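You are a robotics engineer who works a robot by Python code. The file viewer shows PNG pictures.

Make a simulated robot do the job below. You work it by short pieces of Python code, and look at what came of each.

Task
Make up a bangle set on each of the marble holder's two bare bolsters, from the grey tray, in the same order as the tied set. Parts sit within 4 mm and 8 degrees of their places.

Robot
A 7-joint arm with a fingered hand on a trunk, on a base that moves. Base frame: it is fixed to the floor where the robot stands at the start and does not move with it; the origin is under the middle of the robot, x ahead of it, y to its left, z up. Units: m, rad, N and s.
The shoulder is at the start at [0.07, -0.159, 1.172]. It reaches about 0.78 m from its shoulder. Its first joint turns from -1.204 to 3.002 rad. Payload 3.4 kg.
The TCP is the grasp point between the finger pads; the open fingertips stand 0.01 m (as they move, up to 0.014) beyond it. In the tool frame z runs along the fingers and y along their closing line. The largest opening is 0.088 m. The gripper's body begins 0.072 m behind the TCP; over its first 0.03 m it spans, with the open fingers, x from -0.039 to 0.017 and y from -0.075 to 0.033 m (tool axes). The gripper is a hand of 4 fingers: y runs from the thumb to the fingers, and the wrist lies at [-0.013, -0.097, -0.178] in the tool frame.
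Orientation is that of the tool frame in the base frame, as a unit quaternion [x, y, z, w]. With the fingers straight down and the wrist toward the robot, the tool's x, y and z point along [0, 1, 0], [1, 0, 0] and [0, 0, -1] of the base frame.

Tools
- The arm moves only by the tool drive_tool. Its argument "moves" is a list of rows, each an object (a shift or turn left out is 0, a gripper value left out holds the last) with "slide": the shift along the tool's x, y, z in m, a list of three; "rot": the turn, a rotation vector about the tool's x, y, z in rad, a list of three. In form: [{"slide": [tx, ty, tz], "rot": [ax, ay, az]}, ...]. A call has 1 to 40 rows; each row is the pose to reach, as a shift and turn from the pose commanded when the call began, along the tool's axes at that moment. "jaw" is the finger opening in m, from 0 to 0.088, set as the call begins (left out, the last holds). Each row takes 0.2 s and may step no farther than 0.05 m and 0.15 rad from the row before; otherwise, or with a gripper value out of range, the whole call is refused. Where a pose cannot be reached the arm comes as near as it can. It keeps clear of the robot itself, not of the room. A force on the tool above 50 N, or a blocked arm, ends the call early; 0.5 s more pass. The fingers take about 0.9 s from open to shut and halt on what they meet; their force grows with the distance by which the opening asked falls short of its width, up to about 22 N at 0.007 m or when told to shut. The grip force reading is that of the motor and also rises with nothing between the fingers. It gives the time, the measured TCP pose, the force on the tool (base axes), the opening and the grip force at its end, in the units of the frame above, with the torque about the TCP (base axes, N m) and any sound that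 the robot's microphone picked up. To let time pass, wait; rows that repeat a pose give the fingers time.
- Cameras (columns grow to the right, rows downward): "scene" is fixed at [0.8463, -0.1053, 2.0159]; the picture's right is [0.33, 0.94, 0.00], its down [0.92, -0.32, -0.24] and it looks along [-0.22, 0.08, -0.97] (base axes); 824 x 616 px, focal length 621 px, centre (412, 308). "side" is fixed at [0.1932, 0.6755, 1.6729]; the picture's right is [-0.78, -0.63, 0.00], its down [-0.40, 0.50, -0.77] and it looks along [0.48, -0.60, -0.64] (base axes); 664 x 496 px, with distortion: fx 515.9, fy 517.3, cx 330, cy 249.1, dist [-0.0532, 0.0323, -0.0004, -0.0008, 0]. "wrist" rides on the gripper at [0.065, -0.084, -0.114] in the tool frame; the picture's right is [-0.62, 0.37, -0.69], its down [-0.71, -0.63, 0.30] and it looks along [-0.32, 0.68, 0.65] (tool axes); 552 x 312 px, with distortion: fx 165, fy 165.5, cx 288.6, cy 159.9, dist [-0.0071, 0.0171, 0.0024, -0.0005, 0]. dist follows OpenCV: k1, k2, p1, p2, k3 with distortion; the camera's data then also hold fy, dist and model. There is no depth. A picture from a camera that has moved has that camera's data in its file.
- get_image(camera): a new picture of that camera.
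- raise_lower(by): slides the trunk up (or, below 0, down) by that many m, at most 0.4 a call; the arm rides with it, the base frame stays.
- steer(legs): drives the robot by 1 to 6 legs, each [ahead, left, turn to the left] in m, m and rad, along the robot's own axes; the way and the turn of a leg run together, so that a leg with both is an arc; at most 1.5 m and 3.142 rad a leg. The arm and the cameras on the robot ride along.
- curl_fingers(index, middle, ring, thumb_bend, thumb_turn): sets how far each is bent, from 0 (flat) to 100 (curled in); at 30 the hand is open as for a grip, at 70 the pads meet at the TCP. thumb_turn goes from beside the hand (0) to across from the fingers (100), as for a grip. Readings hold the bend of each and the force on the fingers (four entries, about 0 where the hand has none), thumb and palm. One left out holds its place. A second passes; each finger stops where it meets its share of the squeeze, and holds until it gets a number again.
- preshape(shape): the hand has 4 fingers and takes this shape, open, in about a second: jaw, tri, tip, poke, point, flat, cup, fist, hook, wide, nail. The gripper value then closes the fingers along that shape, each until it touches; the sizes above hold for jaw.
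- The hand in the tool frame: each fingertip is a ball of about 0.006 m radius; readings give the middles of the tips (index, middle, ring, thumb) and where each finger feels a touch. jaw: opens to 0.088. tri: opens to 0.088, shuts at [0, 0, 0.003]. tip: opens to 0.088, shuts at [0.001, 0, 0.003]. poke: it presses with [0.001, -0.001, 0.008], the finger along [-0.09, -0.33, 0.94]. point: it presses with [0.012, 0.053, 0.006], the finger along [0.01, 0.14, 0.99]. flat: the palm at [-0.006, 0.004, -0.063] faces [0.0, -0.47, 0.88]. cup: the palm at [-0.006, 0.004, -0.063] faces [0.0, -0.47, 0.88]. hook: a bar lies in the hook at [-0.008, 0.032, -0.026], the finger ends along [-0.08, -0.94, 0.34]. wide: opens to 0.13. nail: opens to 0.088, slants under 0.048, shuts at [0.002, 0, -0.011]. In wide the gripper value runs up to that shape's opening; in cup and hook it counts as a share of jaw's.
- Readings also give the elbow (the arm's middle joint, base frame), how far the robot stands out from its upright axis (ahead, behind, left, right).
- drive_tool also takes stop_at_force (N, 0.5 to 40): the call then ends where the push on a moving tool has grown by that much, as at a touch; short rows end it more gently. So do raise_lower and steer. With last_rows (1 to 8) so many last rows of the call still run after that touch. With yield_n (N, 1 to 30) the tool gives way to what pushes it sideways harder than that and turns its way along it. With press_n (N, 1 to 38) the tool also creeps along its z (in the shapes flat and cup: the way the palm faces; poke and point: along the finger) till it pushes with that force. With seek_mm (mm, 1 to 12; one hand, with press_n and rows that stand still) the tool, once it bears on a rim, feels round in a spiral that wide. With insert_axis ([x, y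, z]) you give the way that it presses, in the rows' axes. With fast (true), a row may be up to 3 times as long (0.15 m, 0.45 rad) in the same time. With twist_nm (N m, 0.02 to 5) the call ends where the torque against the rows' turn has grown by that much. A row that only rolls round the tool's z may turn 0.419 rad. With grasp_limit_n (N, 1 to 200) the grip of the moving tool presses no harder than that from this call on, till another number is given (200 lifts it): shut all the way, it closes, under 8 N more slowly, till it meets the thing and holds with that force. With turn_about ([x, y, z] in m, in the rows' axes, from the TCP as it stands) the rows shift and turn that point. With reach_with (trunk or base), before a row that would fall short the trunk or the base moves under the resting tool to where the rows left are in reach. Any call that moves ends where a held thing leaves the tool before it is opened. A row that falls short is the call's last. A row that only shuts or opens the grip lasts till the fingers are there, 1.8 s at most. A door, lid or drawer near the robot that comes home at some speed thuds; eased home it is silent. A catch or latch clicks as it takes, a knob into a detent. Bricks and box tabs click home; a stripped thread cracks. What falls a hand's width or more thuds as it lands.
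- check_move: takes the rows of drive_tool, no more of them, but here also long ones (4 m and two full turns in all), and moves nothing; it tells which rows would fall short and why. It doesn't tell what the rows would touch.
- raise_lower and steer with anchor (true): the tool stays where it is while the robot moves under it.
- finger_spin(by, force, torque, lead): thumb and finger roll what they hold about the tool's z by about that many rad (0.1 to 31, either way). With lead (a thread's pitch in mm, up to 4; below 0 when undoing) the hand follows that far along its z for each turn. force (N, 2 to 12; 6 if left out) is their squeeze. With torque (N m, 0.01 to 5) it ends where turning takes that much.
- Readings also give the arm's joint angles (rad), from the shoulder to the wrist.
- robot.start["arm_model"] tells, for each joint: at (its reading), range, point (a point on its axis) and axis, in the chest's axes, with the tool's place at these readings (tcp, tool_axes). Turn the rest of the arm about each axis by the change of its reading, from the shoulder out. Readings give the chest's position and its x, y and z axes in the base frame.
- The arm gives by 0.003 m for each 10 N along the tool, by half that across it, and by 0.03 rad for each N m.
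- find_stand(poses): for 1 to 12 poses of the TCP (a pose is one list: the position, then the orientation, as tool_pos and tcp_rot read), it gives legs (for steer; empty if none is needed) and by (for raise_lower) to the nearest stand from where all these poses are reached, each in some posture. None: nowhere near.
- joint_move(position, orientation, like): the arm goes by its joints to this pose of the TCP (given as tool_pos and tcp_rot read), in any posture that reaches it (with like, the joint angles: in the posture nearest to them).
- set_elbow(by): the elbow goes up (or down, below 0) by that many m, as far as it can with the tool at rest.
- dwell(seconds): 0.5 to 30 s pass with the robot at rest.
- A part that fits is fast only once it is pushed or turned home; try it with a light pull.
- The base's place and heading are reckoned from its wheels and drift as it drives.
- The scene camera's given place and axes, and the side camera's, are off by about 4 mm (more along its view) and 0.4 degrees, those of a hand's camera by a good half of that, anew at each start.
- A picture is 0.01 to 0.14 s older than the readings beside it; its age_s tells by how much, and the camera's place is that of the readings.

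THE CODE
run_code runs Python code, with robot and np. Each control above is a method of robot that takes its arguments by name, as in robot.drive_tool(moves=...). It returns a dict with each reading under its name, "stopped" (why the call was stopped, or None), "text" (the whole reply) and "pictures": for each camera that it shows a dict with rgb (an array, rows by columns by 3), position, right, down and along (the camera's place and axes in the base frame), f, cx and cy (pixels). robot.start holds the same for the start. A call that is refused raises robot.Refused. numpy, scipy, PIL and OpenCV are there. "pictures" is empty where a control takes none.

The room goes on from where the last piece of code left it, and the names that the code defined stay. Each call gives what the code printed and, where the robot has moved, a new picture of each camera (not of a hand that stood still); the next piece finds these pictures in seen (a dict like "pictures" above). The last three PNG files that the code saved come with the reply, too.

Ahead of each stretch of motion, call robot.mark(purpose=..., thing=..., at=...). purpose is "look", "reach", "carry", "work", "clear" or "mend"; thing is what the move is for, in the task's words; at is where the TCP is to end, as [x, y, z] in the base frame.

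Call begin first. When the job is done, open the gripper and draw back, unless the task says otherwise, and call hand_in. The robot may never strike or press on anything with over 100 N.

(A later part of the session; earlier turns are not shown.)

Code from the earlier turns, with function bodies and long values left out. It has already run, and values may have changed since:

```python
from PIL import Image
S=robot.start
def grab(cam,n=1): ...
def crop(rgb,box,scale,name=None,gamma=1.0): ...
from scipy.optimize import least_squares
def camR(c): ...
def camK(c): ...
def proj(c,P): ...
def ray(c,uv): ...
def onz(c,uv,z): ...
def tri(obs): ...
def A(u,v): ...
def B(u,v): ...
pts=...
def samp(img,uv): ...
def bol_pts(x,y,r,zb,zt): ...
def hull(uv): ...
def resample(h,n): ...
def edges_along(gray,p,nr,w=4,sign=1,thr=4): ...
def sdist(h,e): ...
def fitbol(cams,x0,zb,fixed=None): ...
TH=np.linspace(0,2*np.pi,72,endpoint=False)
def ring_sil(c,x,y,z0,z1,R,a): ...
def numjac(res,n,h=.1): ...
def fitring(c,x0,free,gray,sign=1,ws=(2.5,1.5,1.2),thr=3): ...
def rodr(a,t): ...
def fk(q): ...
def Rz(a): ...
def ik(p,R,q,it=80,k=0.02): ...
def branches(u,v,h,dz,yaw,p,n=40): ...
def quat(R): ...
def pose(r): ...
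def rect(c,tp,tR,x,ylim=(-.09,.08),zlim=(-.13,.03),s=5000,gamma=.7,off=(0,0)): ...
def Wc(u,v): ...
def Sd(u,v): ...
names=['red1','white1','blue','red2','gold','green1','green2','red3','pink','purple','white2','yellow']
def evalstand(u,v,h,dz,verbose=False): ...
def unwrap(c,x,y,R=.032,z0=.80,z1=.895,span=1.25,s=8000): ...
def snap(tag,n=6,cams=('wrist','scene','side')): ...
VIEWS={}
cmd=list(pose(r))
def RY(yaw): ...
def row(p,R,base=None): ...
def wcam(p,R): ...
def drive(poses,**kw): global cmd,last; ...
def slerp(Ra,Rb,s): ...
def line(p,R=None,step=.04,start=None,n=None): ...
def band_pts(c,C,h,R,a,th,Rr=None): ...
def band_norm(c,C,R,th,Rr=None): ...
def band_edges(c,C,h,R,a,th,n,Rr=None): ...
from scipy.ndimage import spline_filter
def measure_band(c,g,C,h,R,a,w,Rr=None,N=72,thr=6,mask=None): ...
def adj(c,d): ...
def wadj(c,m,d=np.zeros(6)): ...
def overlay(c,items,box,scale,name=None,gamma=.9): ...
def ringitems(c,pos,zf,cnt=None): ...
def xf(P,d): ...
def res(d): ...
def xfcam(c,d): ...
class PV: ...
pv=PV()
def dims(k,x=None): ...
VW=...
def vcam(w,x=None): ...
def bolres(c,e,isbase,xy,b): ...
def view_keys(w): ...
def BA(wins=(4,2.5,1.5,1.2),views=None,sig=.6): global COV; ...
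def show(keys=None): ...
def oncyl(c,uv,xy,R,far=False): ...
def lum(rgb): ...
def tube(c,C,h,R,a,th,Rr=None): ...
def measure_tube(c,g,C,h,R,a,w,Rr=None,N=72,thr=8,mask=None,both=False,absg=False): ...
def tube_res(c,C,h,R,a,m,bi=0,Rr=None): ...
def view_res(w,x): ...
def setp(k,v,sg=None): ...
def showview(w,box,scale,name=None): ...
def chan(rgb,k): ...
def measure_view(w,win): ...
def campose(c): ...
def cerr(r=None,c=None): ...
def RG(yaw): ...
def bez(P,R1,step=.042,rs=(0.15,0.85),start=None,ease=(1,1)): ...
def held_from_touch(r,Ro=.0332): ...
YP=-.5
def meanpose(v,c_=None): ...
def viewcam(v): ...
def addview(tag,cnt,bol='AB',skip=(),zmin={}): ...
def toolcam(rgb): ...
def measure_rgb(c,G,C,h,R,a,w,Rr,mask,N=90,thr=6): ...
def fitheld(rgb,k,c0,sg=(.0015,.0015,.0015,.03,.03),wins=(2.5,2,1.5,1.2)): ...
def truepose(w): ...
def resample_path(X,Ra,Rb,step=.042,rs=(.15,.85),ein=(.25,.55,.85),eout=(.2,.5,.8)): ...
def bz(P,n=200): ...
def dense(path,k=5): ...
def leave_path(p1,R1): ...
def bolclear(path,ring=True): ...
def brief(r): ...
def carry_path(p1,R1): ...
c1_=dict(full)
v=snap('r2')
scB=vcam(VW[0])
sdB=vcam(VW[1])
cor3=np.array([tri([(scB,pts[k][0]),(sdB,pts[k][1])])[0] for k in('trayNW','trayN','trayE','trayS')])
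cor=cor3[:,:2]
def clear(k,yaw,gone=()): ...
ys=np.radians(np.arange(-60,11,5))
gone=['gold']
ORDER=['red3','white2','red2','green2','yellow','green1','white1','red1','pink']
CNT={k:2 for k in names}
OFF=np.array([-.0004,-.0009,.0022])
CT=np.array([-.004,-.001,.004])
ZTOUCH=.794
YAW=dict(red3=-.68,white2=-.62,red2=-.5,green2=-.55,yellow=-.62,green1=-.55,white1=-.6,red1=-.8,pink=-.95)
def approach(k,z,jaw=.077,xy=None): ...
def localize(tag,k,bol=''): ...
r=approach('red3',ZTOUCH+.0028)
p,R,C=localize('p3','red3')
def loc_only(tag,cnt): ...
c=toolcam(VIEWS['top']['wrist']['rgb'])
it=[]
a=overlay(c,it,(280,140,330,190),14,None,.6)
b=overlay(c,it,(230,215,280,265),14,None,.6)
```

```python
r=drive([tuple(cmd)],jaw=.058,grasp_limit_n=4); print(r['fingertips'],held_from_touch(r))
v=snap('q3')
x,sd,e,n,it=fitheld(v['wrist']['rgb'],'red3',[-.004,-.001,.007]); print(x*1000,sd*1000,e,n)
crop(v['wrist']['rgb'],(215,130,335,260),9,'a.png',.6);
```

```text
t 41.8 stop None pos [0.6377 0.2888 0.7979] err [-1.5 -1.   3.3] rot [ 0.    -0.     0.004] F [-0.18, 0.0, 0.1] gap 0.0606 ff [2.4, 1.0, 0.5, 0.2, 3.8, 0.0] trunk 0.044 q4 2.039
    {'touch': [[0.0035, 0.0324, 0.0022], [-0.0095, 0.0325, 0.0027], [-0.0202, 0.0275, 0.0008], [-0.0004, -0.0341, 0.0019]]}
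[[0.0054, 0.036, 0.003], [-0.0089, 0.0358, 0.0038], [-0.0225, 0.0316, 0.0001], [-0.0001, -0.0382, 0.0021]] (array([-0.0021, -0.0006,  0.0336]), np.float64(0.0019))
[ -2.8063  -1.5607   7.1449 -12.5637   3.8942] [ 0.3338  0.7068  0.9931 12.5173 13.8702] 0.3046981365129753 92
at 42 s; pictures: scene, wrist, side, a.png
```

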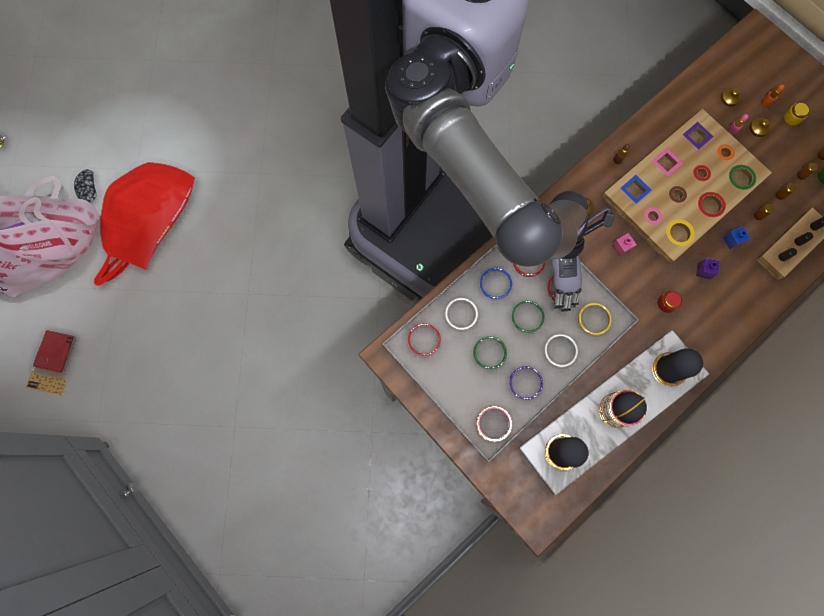

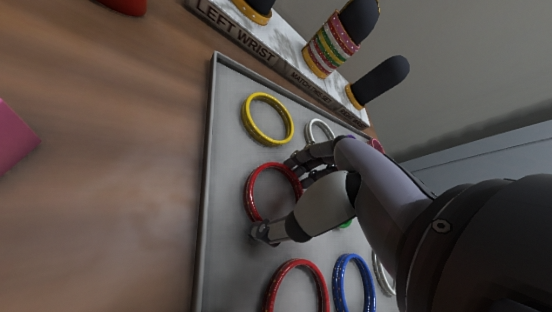

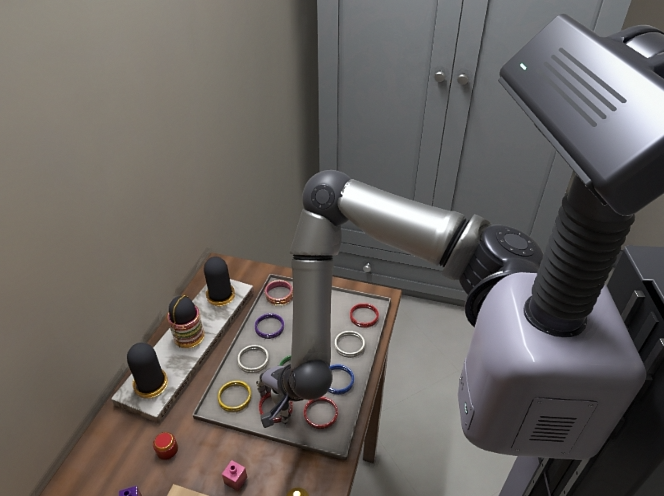

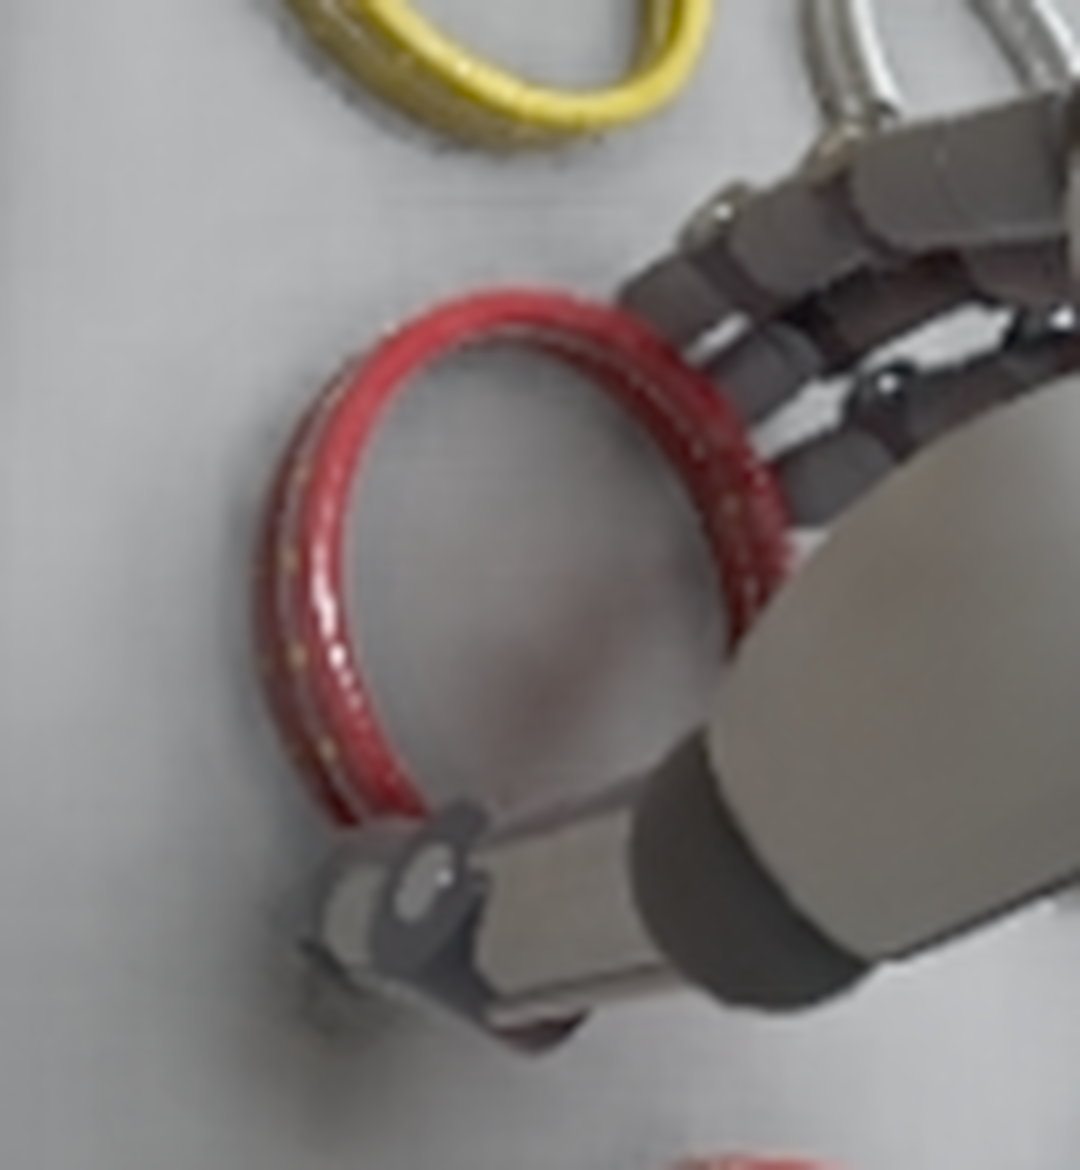

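```python
robot.mark(purpose='carry',thing='red bangle to the right-wrist bolster',at=[float(a) for a in np.r_[pv.g('A')+[.002,.004],.8625]])
r=drive([(cmd[0]+[0,0,d],cmd[1]) for d in (.005,.014,.02)])
v=snap('q3b')
x,sd,e,n,it=fitheld(v['wrist']['rgb'],'red3',[-.003,-.001,.006]); print(x*1000,sd*1000,e,n,held_from_touch(r))
overlay(v['wrist'],it,(205,130,335,260),9,'a.png',.6);
```

```text
t 42.8 stop None pos [0.6382 0.2902 0.8174] err [-1.   0.4  2.8] rot [ 0.    -0.     0.004] F [0.3, -0.8, -0.5] gap 0.0604 ff [2.4, 1.0, 0.4, 0.0, 3.8, 0.0] trunk 0.044 q4 2.084
    {'touch': [[0.0028, 0.032, 0.0028], [-0.0095, 0.0316, 0.0034], [-0.0196, 0.0289, 0.001], [0.0003, -0.0335, 0.0016]]}
[-2.954  -1.6617  6.628   7.8985 28.9604] [ 0.336   0.7036  0.9902 10.8763 11.1588] 0.18705436756542326 97 (array([-0.004 , -0.0006,  0.0332]), np.float64(0.0022))
at 43 s; pictures: scene, wrist, side, a.png
```

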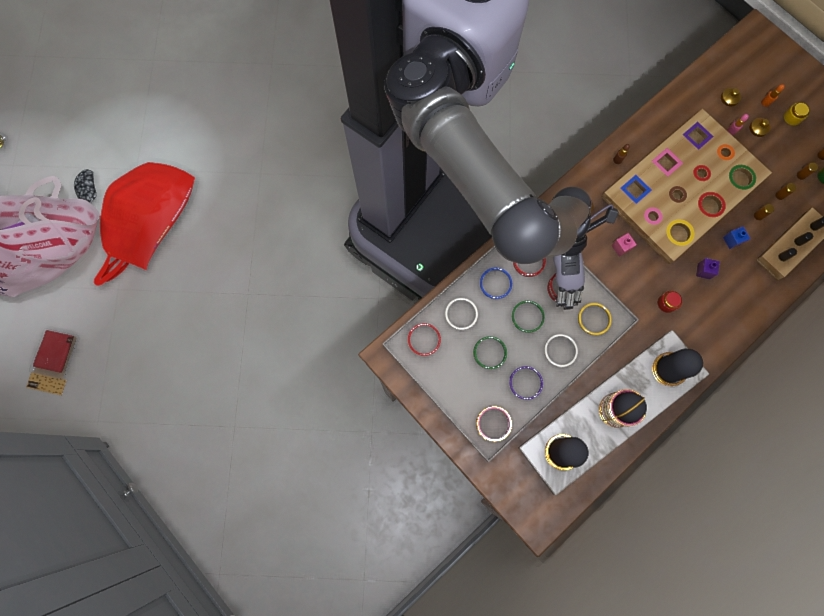

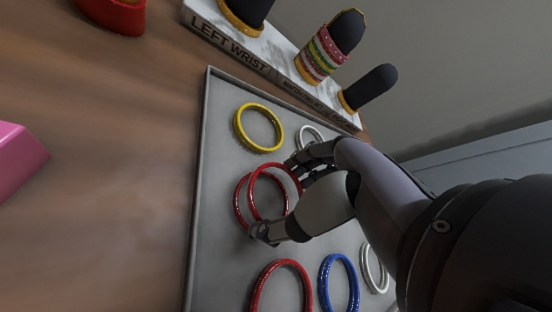

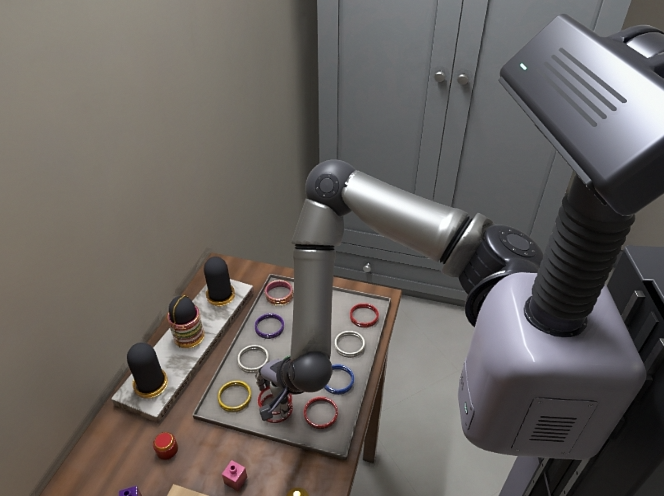

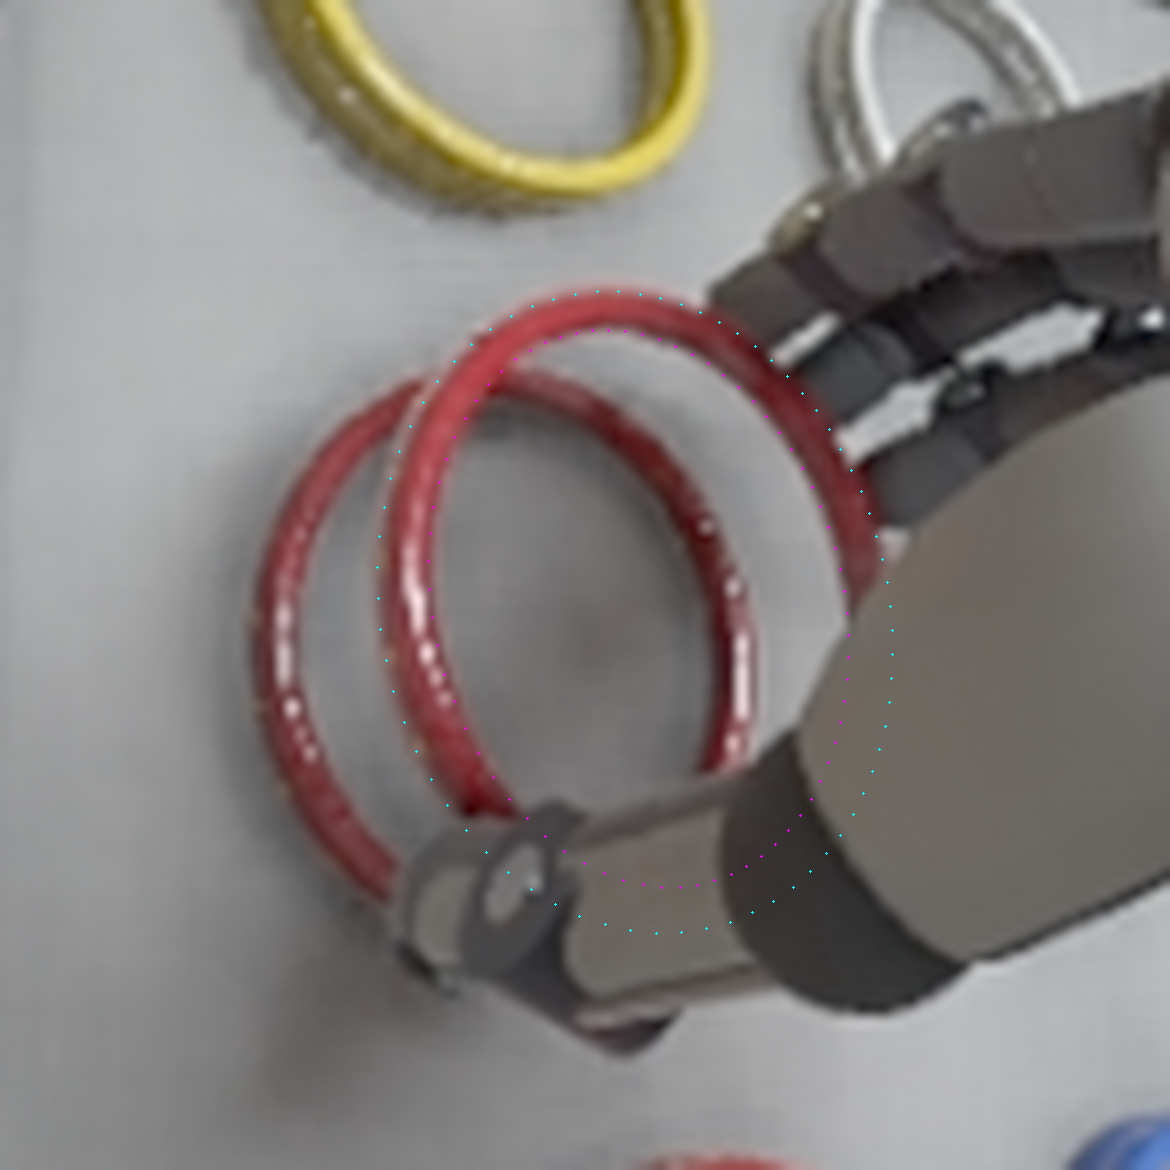

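```python
OFF=np.array([-.0005,-.001,.0027]); CT=np.array([-.0035,-.001,.007])
STACK={'A':['gold'],'B':['gold']}; WR={'A':'right-wrist','B':'left-wrist'}
def stacktop(b): return pv.g('bol')[2]+sum(dims(k)[0] for k in STACK[b])
def carry(k,b,ct,mark=True):
    R=RG(YP); hov=np.r_[pv.g(b),.9255]-R@ct-OFF
    path=carry_path(hov,R); cl=bolclear(dense(path)); assert cl>.006,cl
    ck=robot.check_move(moves=[row(*q) for q in path])['text']; assert 'every row is in reach' in ck,ck
    if mark: robot.mark(purpose='carry',thing=k.rstrip('123')+' bangle to the '+WR[b]+' bolster',at=[float(a) for a in np.r_[(hov+OFF)[:2],.8627]])
    return drive(path)
def solve_view(w,wins=(2.5,1.5,1.2)):
    ids=pv.idx['v'+w['tag']]
    for win in wins:
        measure_view(w,win)
        for it in range(3):
            r0=view_res(w,pv.x); J=np.zeros((len(r0),6))
            for j,i in enumerate(ids):
                x=pv.x.copy(); x[i]+=1e-5; J[:,j]=(view_res(w,x)-r0)/1e-5
            W=1/(1+(r0/(.35*win))**2)/.6**2; Hs=J.T@(J*W[:,None])+np.diag(1/pv.sg[ids]**2)
            pv.x[ids]-=np.linalg.solve(Hs,J.T@(W*r0)+pv.x[ids]/pv.sg[ids]**2)
    return r0
NT=[0]
def align(k,b,ct,name=None):
    NT[0]+=1; tag='H%d'%NT[0]; v=snap(tag); v['pose']=meanpose(v,cmd); addview(tag,{},bol=b,zmin={b:stacktop(b)+.006}); w=VW.pop(); pv.sg[pv.idx['v'+tag][:3]]=.0008
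    r0=solve_view(w); p,R=truepose(w)
    x,sd,e,n,it=fitheld(v['wrist']['rgb'],k,ct); c=vcam(w); xy=pv.g(b); bb=pv.g('bol')
    it.append((resample(hull(proj(c,bol_pts(xy[0],xy[1],bb[0],bb[2],bb[1]))),80)[0],(255,255,0)))
    im=overlay(c,it,(195,135,335,255),5,name,.7)
    d=xy-(p+R@x[:3])[:2]
    print('align',b,'bolster pts',len(r0),np.median(np.abs(r0)).round(2),'held',np.round(x*1000,1),round(e,2),n,'tool-cmd',np.round((p-cmd[0])*1000,1),'need',np.round(d*1000,1))
    return d,x,im
ct=np.array([-.0032,-.0013,.0066])
r=carry('red3','A',ct,mark=False); CNT['red3']=1
d,x,im=align('red3','A',ct,'a.png')
```

```text
t 46.1 stop None pos [0.9385 0.1552 0.9328] err [-0.5 -0.1  3.2] rot [-0.005 -0.002 -0.005] F [-0.3, -0.3, -0.4] gap 0.0603 ff [2.4, 1.1, 0.4, 0.0, 3.7, 0.0] trunk 0.044 q4 1.23
    {'touch': [[0.004, 0.0318, 0.0024], [-0.0093, 0.032, 0.0028], [-0.02, 0.0276, 0.001], [0.0005, -0.0346, 0.0019]]}
align A bolster pts 31 0.22 held [ -3.   -1.9   7.  -13.1  38.6] 0.23 99 tool-cmd [-0.2 -0.4  2.7] need [ 0.2 -0.9]
at 46 s; pictures: scene, wrist, side, a.png
```

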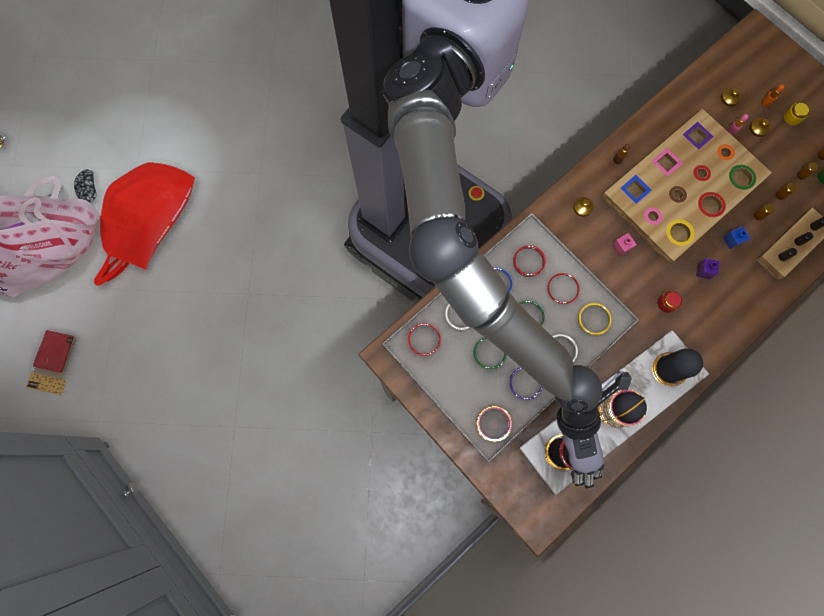

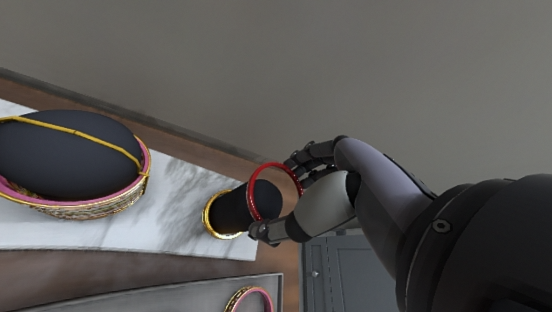

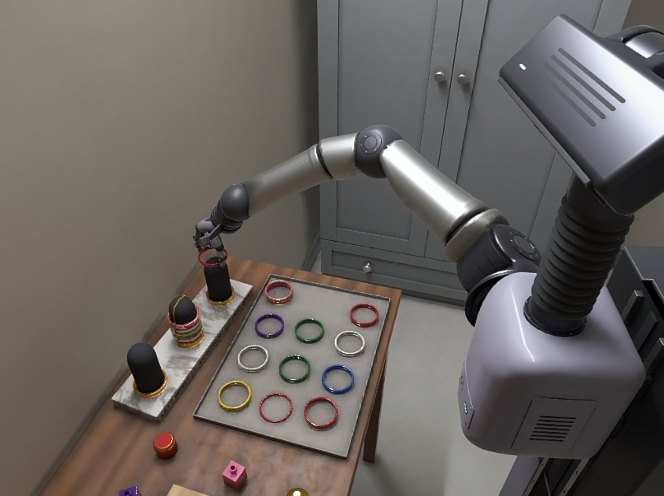

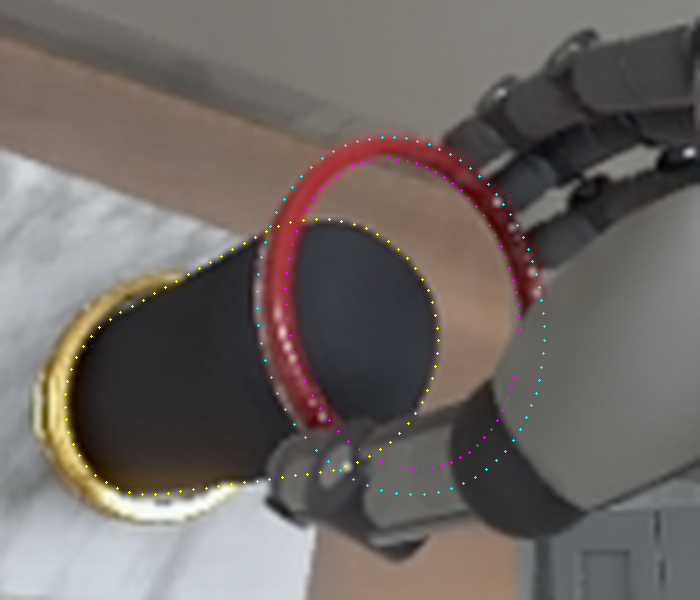

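```python
def lower(k,b,d,x):
    p=cmd[0]+np.r_[d,0]; h=dims(k)[0]
    rest=stacktop(b)+h/2+x[2]+.0015            # TCP height at which the bangle hangs 1.5 mm over its place
    p[2]=max(.8627,rest)-OFF[2]
    path=line(p,n=7); path=[(np.r_[q[0][:2] if i==0 else p[:2],q[0][2]],q[1]) for i,q in enumerate(path)]
    return drive(path)
def release(k,b,name=None):
    robot.mark(purpose='clear',thing=k.rstrip('123')+' bangle on the '+WR[b]+' bolster',at=[float(cmd[0][0]),float(cmd[0][1]),0.935])
    r=drive([tuple(cmd)],jaw=.077); STACK[b].append(k)
    NT[0]+=1; v=snap('R%d'%NT[0])
    a=crop(v['wrist']['rgb'],(200,140,320,260),6,None,.6)
    u=proj(sdB,np.r_[pv.g(b),.85])[0].astype(int); s=crop(v['side']['rgb'],(u[0]-30,u[1]-30,u[0]+30,u[1]+30),12,None,.7)
    im=np.hstack([a,s])
    if name: Image.fromarray(im).save(name)
    return im
r=lower('red3','A',d*.8,x)
x2=fitheld(grab('wrist',4)['rgb'],'red3',x[:3])[0]; print(x2*1000)
release('red3','A','a.png');
```

```text
t 48.0 stop None pos [0.9388 0.1524 0.8633] err [-0.4 -2.1  3.3] rot [-0.005 -0.002 -0.005] F [-1.0, -0.3, -0.7] gap 0.0611 ff [2.6, 1.1, 0.7, 0.0, 4.1, 0.0] trunk 0.044 q4 1.131
    {'touch': [[0.0036, 0.0333, 0.0032], [-0.0082, 0.0316, 0.0026], [-0.02, 0.0277, 0.0011], [0.0002, -0.0329, 0.0021]]}
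[ -2.9031  -1.7559   6.2844 -18.67    22.4146]
t 49.1 stop None pos [0.9388 0.1526 0.8632] err [-0.4 -1.9  3.2] rot [-0.005 -0.002 -0.005] F [-0.07, -0.24, -0.08] gap 0.077 ff [0.1, 0.0, 0.0, 0.0, 0.0, 0.0] trunk 0.044 q4 1.131
at 49 s; pictures: scene, wrist, side, a.png
```

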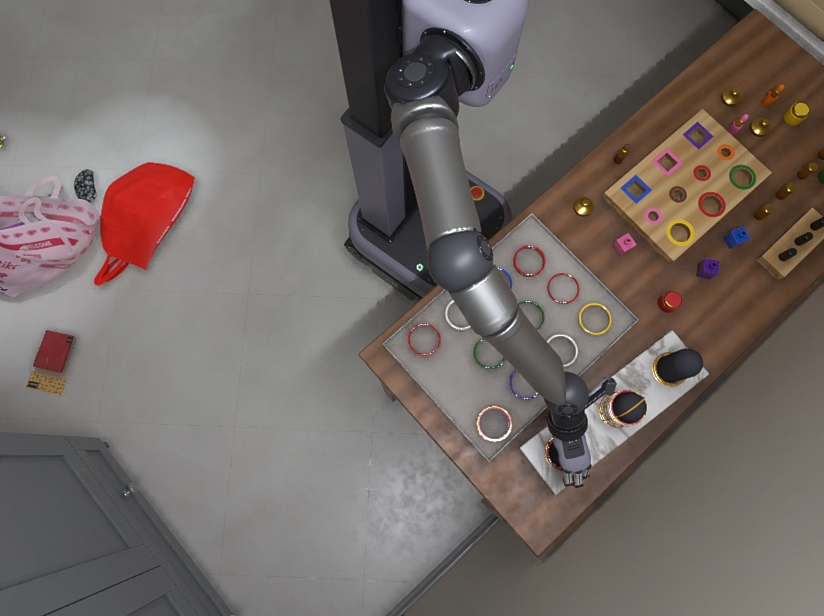

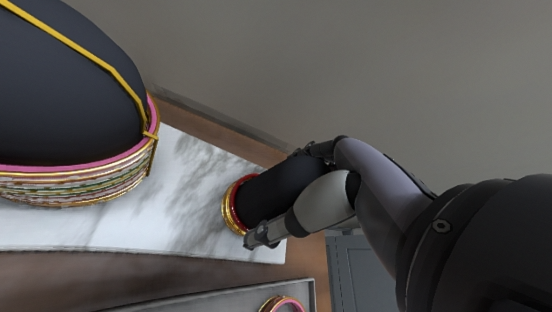

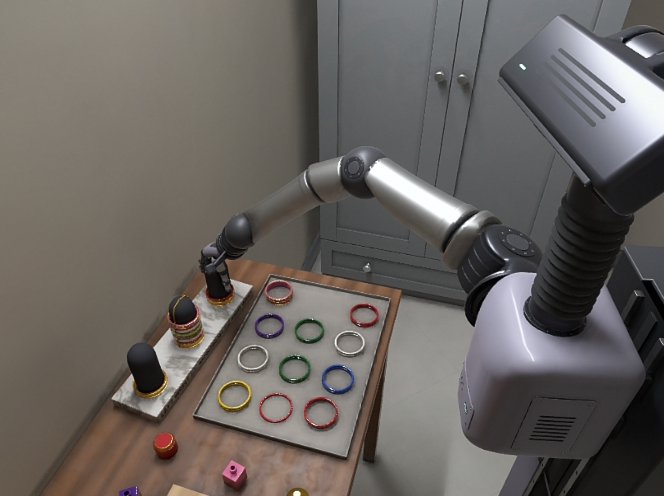

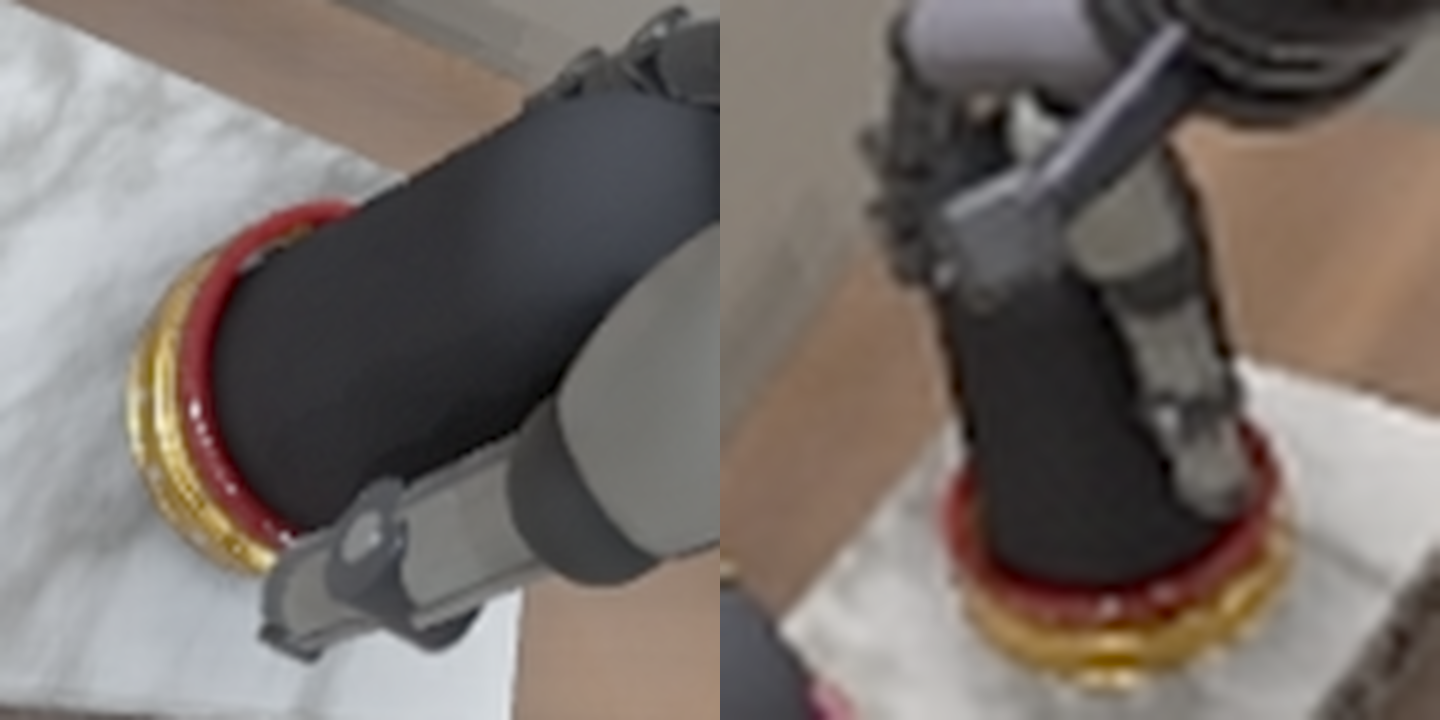

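```python
def lowloc(b):
    tag='R%d'%NT[0]; v=VIEWS[tag]; v['pose']=meanpose(v,cmd); addview(tag,{},bol=b,zmin={b:stacktop(b)+.008}); w=VW.pop(); pv.sg[pv.idx['v'+tag][:3]]=.001
    r0=solve_view(w); p,R=truepose(w); print('low',b,len(r0),'tool-cmd',np.round((p-cmd[0])*1000,1),'axis in tool',np.round(R.T@(np.r_[pv.g(b),p[2]-.007]-p)*1000,1))
lowloc('A')
def remeasure(k,img=None,ref=None):
    """where the pile's top bangle lies now, from the scene camera"""
    c=dict(vcam(VW[0])); rgb=(img or grab('scene',3))['rgb']; g=spline_filter(chan(rgb,k).astype(float),3); h,R,a=dims(k)
    x=pv.g(k).copy(); z=pv.g('zf')[0]+(CNT[k]-.5)*h
    for win in (2,1.5,1.2):
        m=measure_tube(c,g,np.r_[x,z],h,R,a,win,N=80,both=CNT[k]==1 or k=='pink')
        o=least_squares(lambda d:tube_res(c,np.r_[x+d*1e-3,z],h,R,a,m),[0,0],loss='cauchy',f_scale=.4); x=x+o.x*1e-3
    print('remeasure',k,x,'shift',np.round((x-pv.g(k))*1000,1),len(o.fun),np.median(np.abs(o.fun)).round(2)); return x,len(o.fun)
xy,n=remeasure('red3')
ZTOUCH=.7950; OFF=np.array([-.0008,-.0012,.0032])
r=approach('red3',ZTOUCH+.0002,xy=xy)
p,R,C=localize('p3b','red3'); print(r['fingertips'])
showview(VW[-1],(170,120,340,280),7,'a.png');
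```

```text
low A 9 tool-cmd [-0.5 -0.3  2.7] axis in tool [-3.2 -1.4  6.8]
remeasure red3 [0.6366 0.2859] shift [-0.5 -0.5] 152 0.11
t 52.8 stop None pos [0.6389 0.2897 0.795 ] err [-0.3 -0.   3. ] rot [ 0.001 -0.002 -0.002] F [-0.4, -0.2, -0.2] gap 0.077 ff [0.0, 0.1, 0.0, 0.0, 0.1, 0.1] trunk 0.044 q4 2.032
loc p3b n 217 res 0.12 tool [0.6393 0.2881 0.7953] tool-cmd [ 0.2 -1.6  3.3] ring in tool [-3.1 -1.7 11.3] sd [0.2 0.2 0.2]
[[0.0045, 0.0446, 0.0028], [-0.0094, 0.0441, 0.0029], [-0.0222, 0.0442, 0.0008], [0.0, -0.0464, 0.0026]]
at 53 s; pictures: scene, wrist, side, a.png
```

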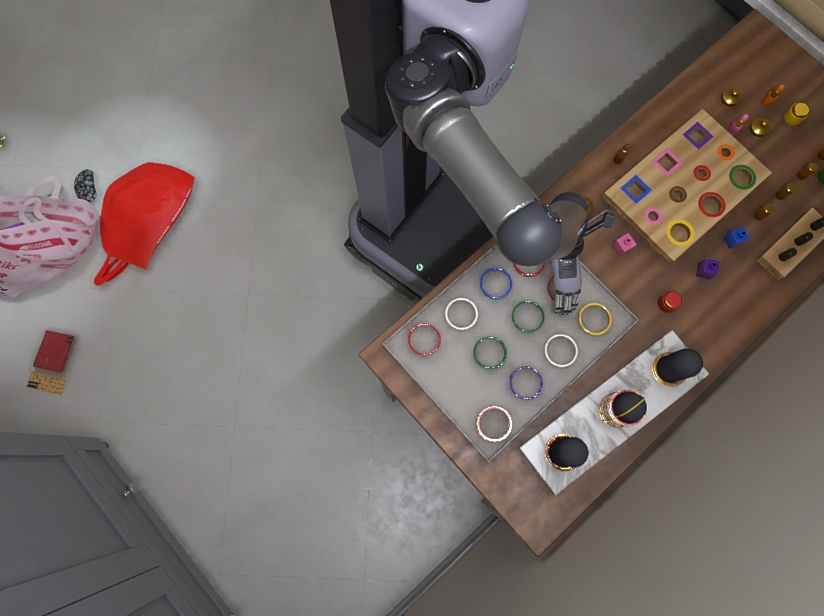

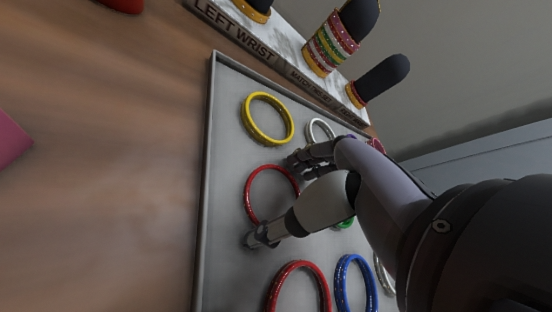

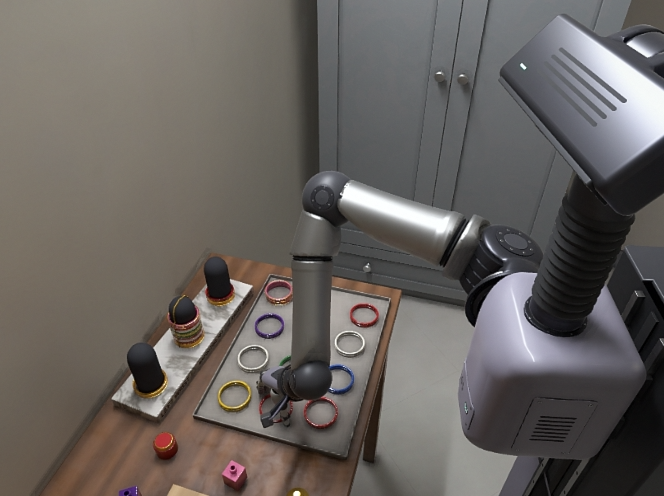

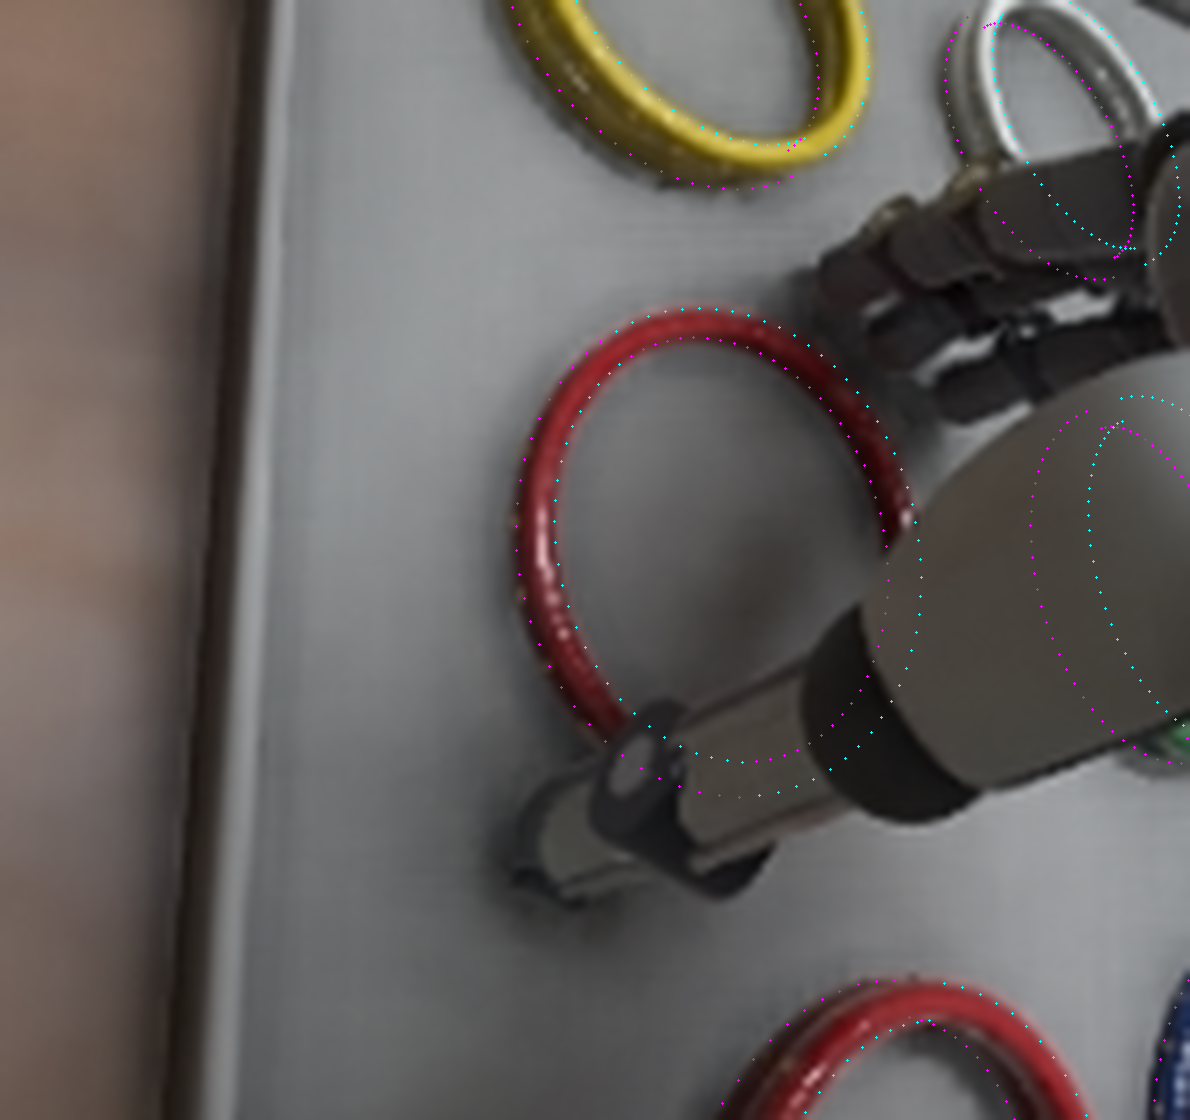

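```python
r=drive([(cmd[0]-[0,0,.0013],cmd[1])])
p,R,C=localize('p3c','red3'); VW.pop(); print(r['fingertips'])
```

```text
t 53.4 stop None pos [0.6388 0.2897 0.7945] err [-0.4 -0.   3.8] rot [ 0.001 -0.004 -0.002] F [-0.5, 0.7, 2.9] gap 0.0769 ff [0.0, 2.6, 0.1, 0.1, 0.1, 0.0] trunk 0.044 q4 2.028
    {'touch': [None, [-0.0126, 0.0458, 0.01], None, None]}
loc p3c n 216 res 0.12 tool [0.6392 0.2881 0.7947] tool-cmd [ 0.1 -1.6  4. ] ring in tool [-3.  -1.6 10.7] sd [0.2 0.2 0.2]
[[0.0045, 0.0446, 0.0028], [-0.0094, 0.0441, 0.0029], [-0.0222, 0.0442, 0.0008], [0.0, -0.0464, 0.0026]]
at 53 s; pictures: scene, wrist, side
```

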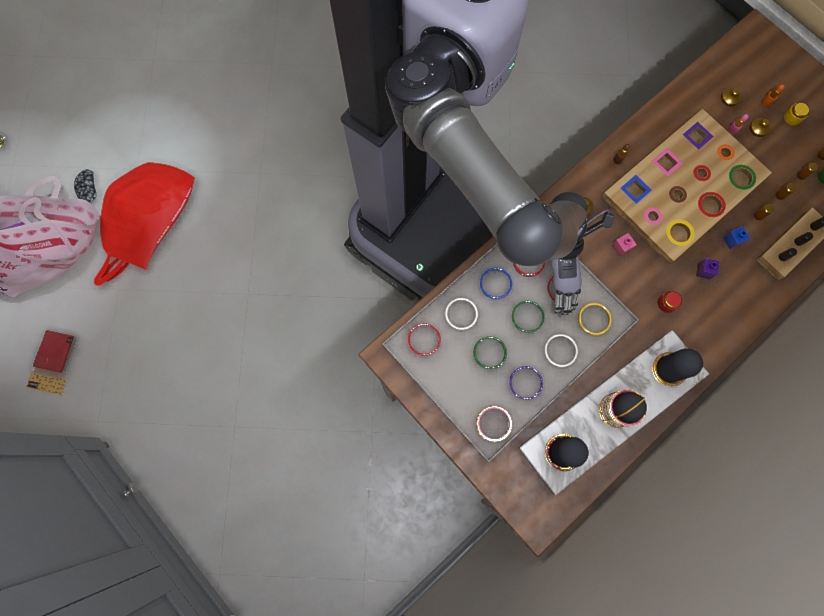

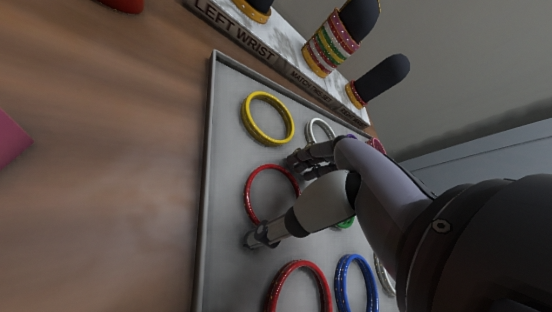

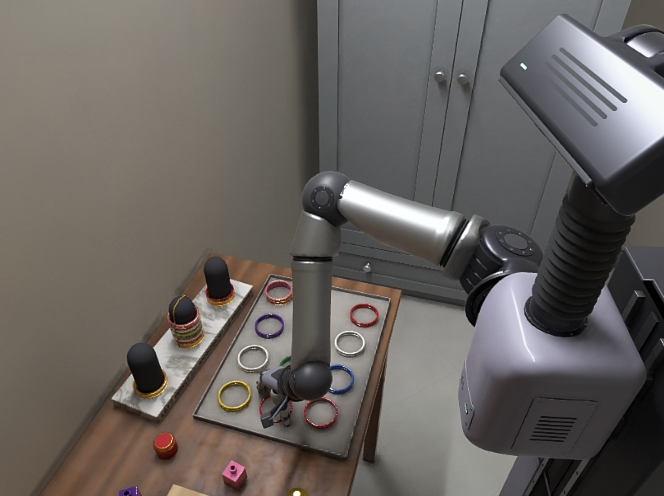

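```python
r=drive([(cmd[0]+[0,0,.0006],cmd[1])]*5,jaw=.058,grasp_limit_n=4); print(r['fingertips'],r['finger_force'])
v=snap('q3c')
x,sd,e,n,it=fitheld(v['wrist']['rgb'],'red3',[-.003,-.001,.010]); print(x*1000,sd*1000,e,n)
overlay(v['wrist'],it,(205,130,335,260),9,'a.png',.6);
```

```text
t 55.1 stop None pos [0.6381 0.2874 0.7936] err [-1.1 -2.3  2.3] rot [ 0.001 -0.004 -0.002] F [0.76, -0.37, 1.63] gap 0.0601 ff [3.1, 1.1, 0.3, 0.0, 3.1, 0.1] trunk 0.044 q4 2.03
    {'touch': [[0.0048, 0.0322, 0.0049], [-0.0127, 0.037, 0.0089], None, [-0.0013, -0.034, 0.0039]]}
[[0.0053, 0.0357, 0.0029], [-0.0095, 0.0376, 0.003], [-0.0237, 0.0315, -0.0005], [0.0008, -0.0381, 0.0014]] 3.7
[-3.5376 -1.5118 10.2483 -2.9047  8.9543] [ 0.3297  0.6907  0.9937 11.1607 11.2662] 0.12018832308498872 101
at 55 s; pictures: scene, wrist, side, a.png
```

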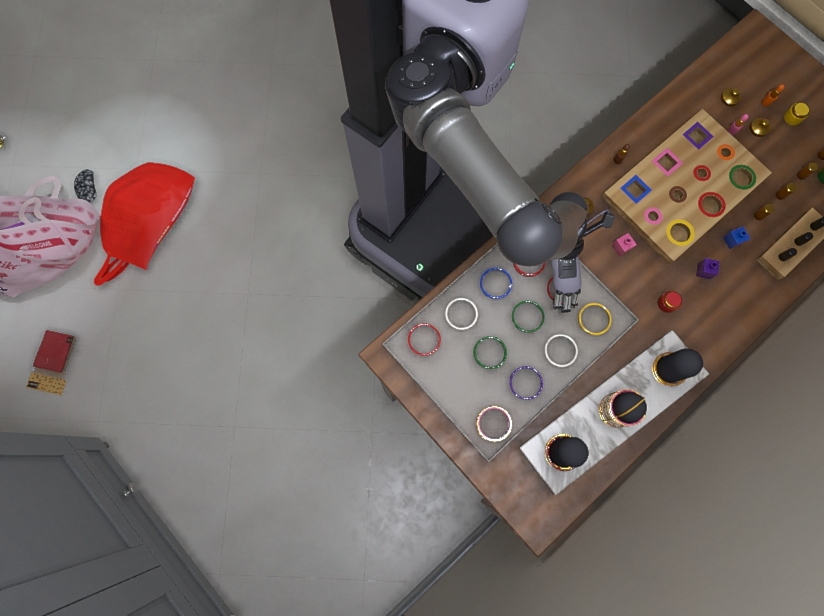

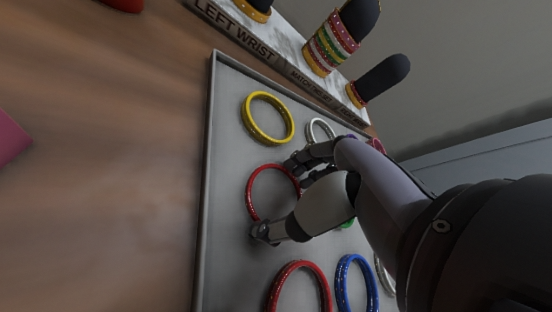

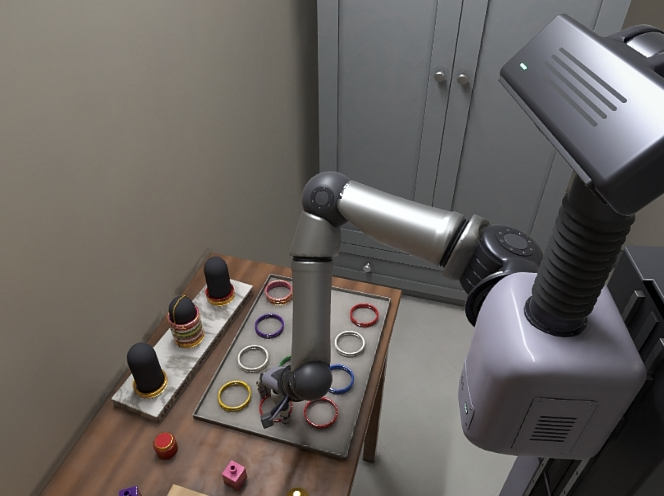

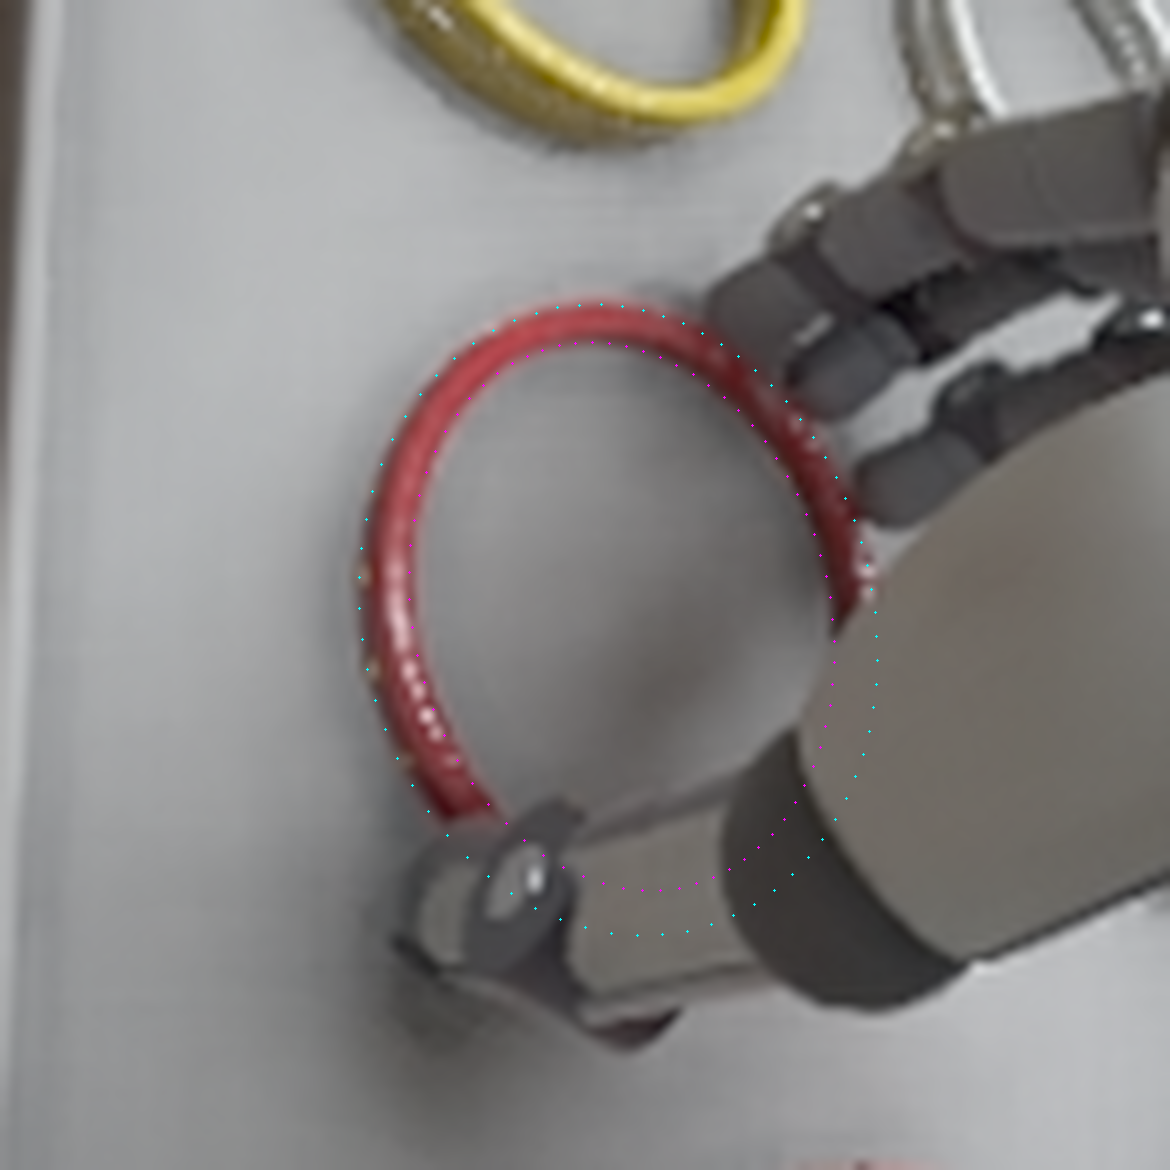

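```python
robot.mark(purpose='carry',thing='red bangle to the left-wrist bolster',at=[float(a) for a in np.r_[pv.g('B')+[.002,.004],.8625]])
r=drive([(cmd[0]+[0,0,d],cmd[1]) for d in (.003,.009,.016,.02)]); print(r['fingertips'])
v=snap('q3d')
x,sd,e,n,it=fitheld(v['wrist']['rgb'],'red3',[-.003,-.001,.010],sg=(.0015,.0015,.0015,.08,.08)); print(x*1000,sd*1000,e,n)
overlay(v['wrist'],it,(205,130,335,260),9,'a.png',.6);
```

```text
t 56.4 stop stopped in row 4: the held thing left the tool; the commanded pose is now the measured one pos [0.6386 0.2884 0.8048] err [-0.6 -1.3 -6.5] rot [ 0.001 -0.002 -0.002] F [-0.3, -0.8, -0.1] gap 0.056 ff [0.1, 0.0, 0.0, 0.0, 0.0, 0.1] trunk 0.045 q4 2.056
    {'stopped in row 4': 'the held thing left the tool; the commanded pose is now the measured one'}
[[0.0053, 0.0357, 0.0029], [-0.0083, 0.0349, 0.003], [-0.0226, 0.0352, 0.0002], [-0.0006, -0.0349, 0.0009]]
[ -2.4455  -1.6748  11.4179 -85.137   11.1541] [ 0.3661  0.7088  1.0546 15.018  15.846 ] 0.2442366579667583 82
at 56 s; pictures: scene, wrist, side, a.png
```

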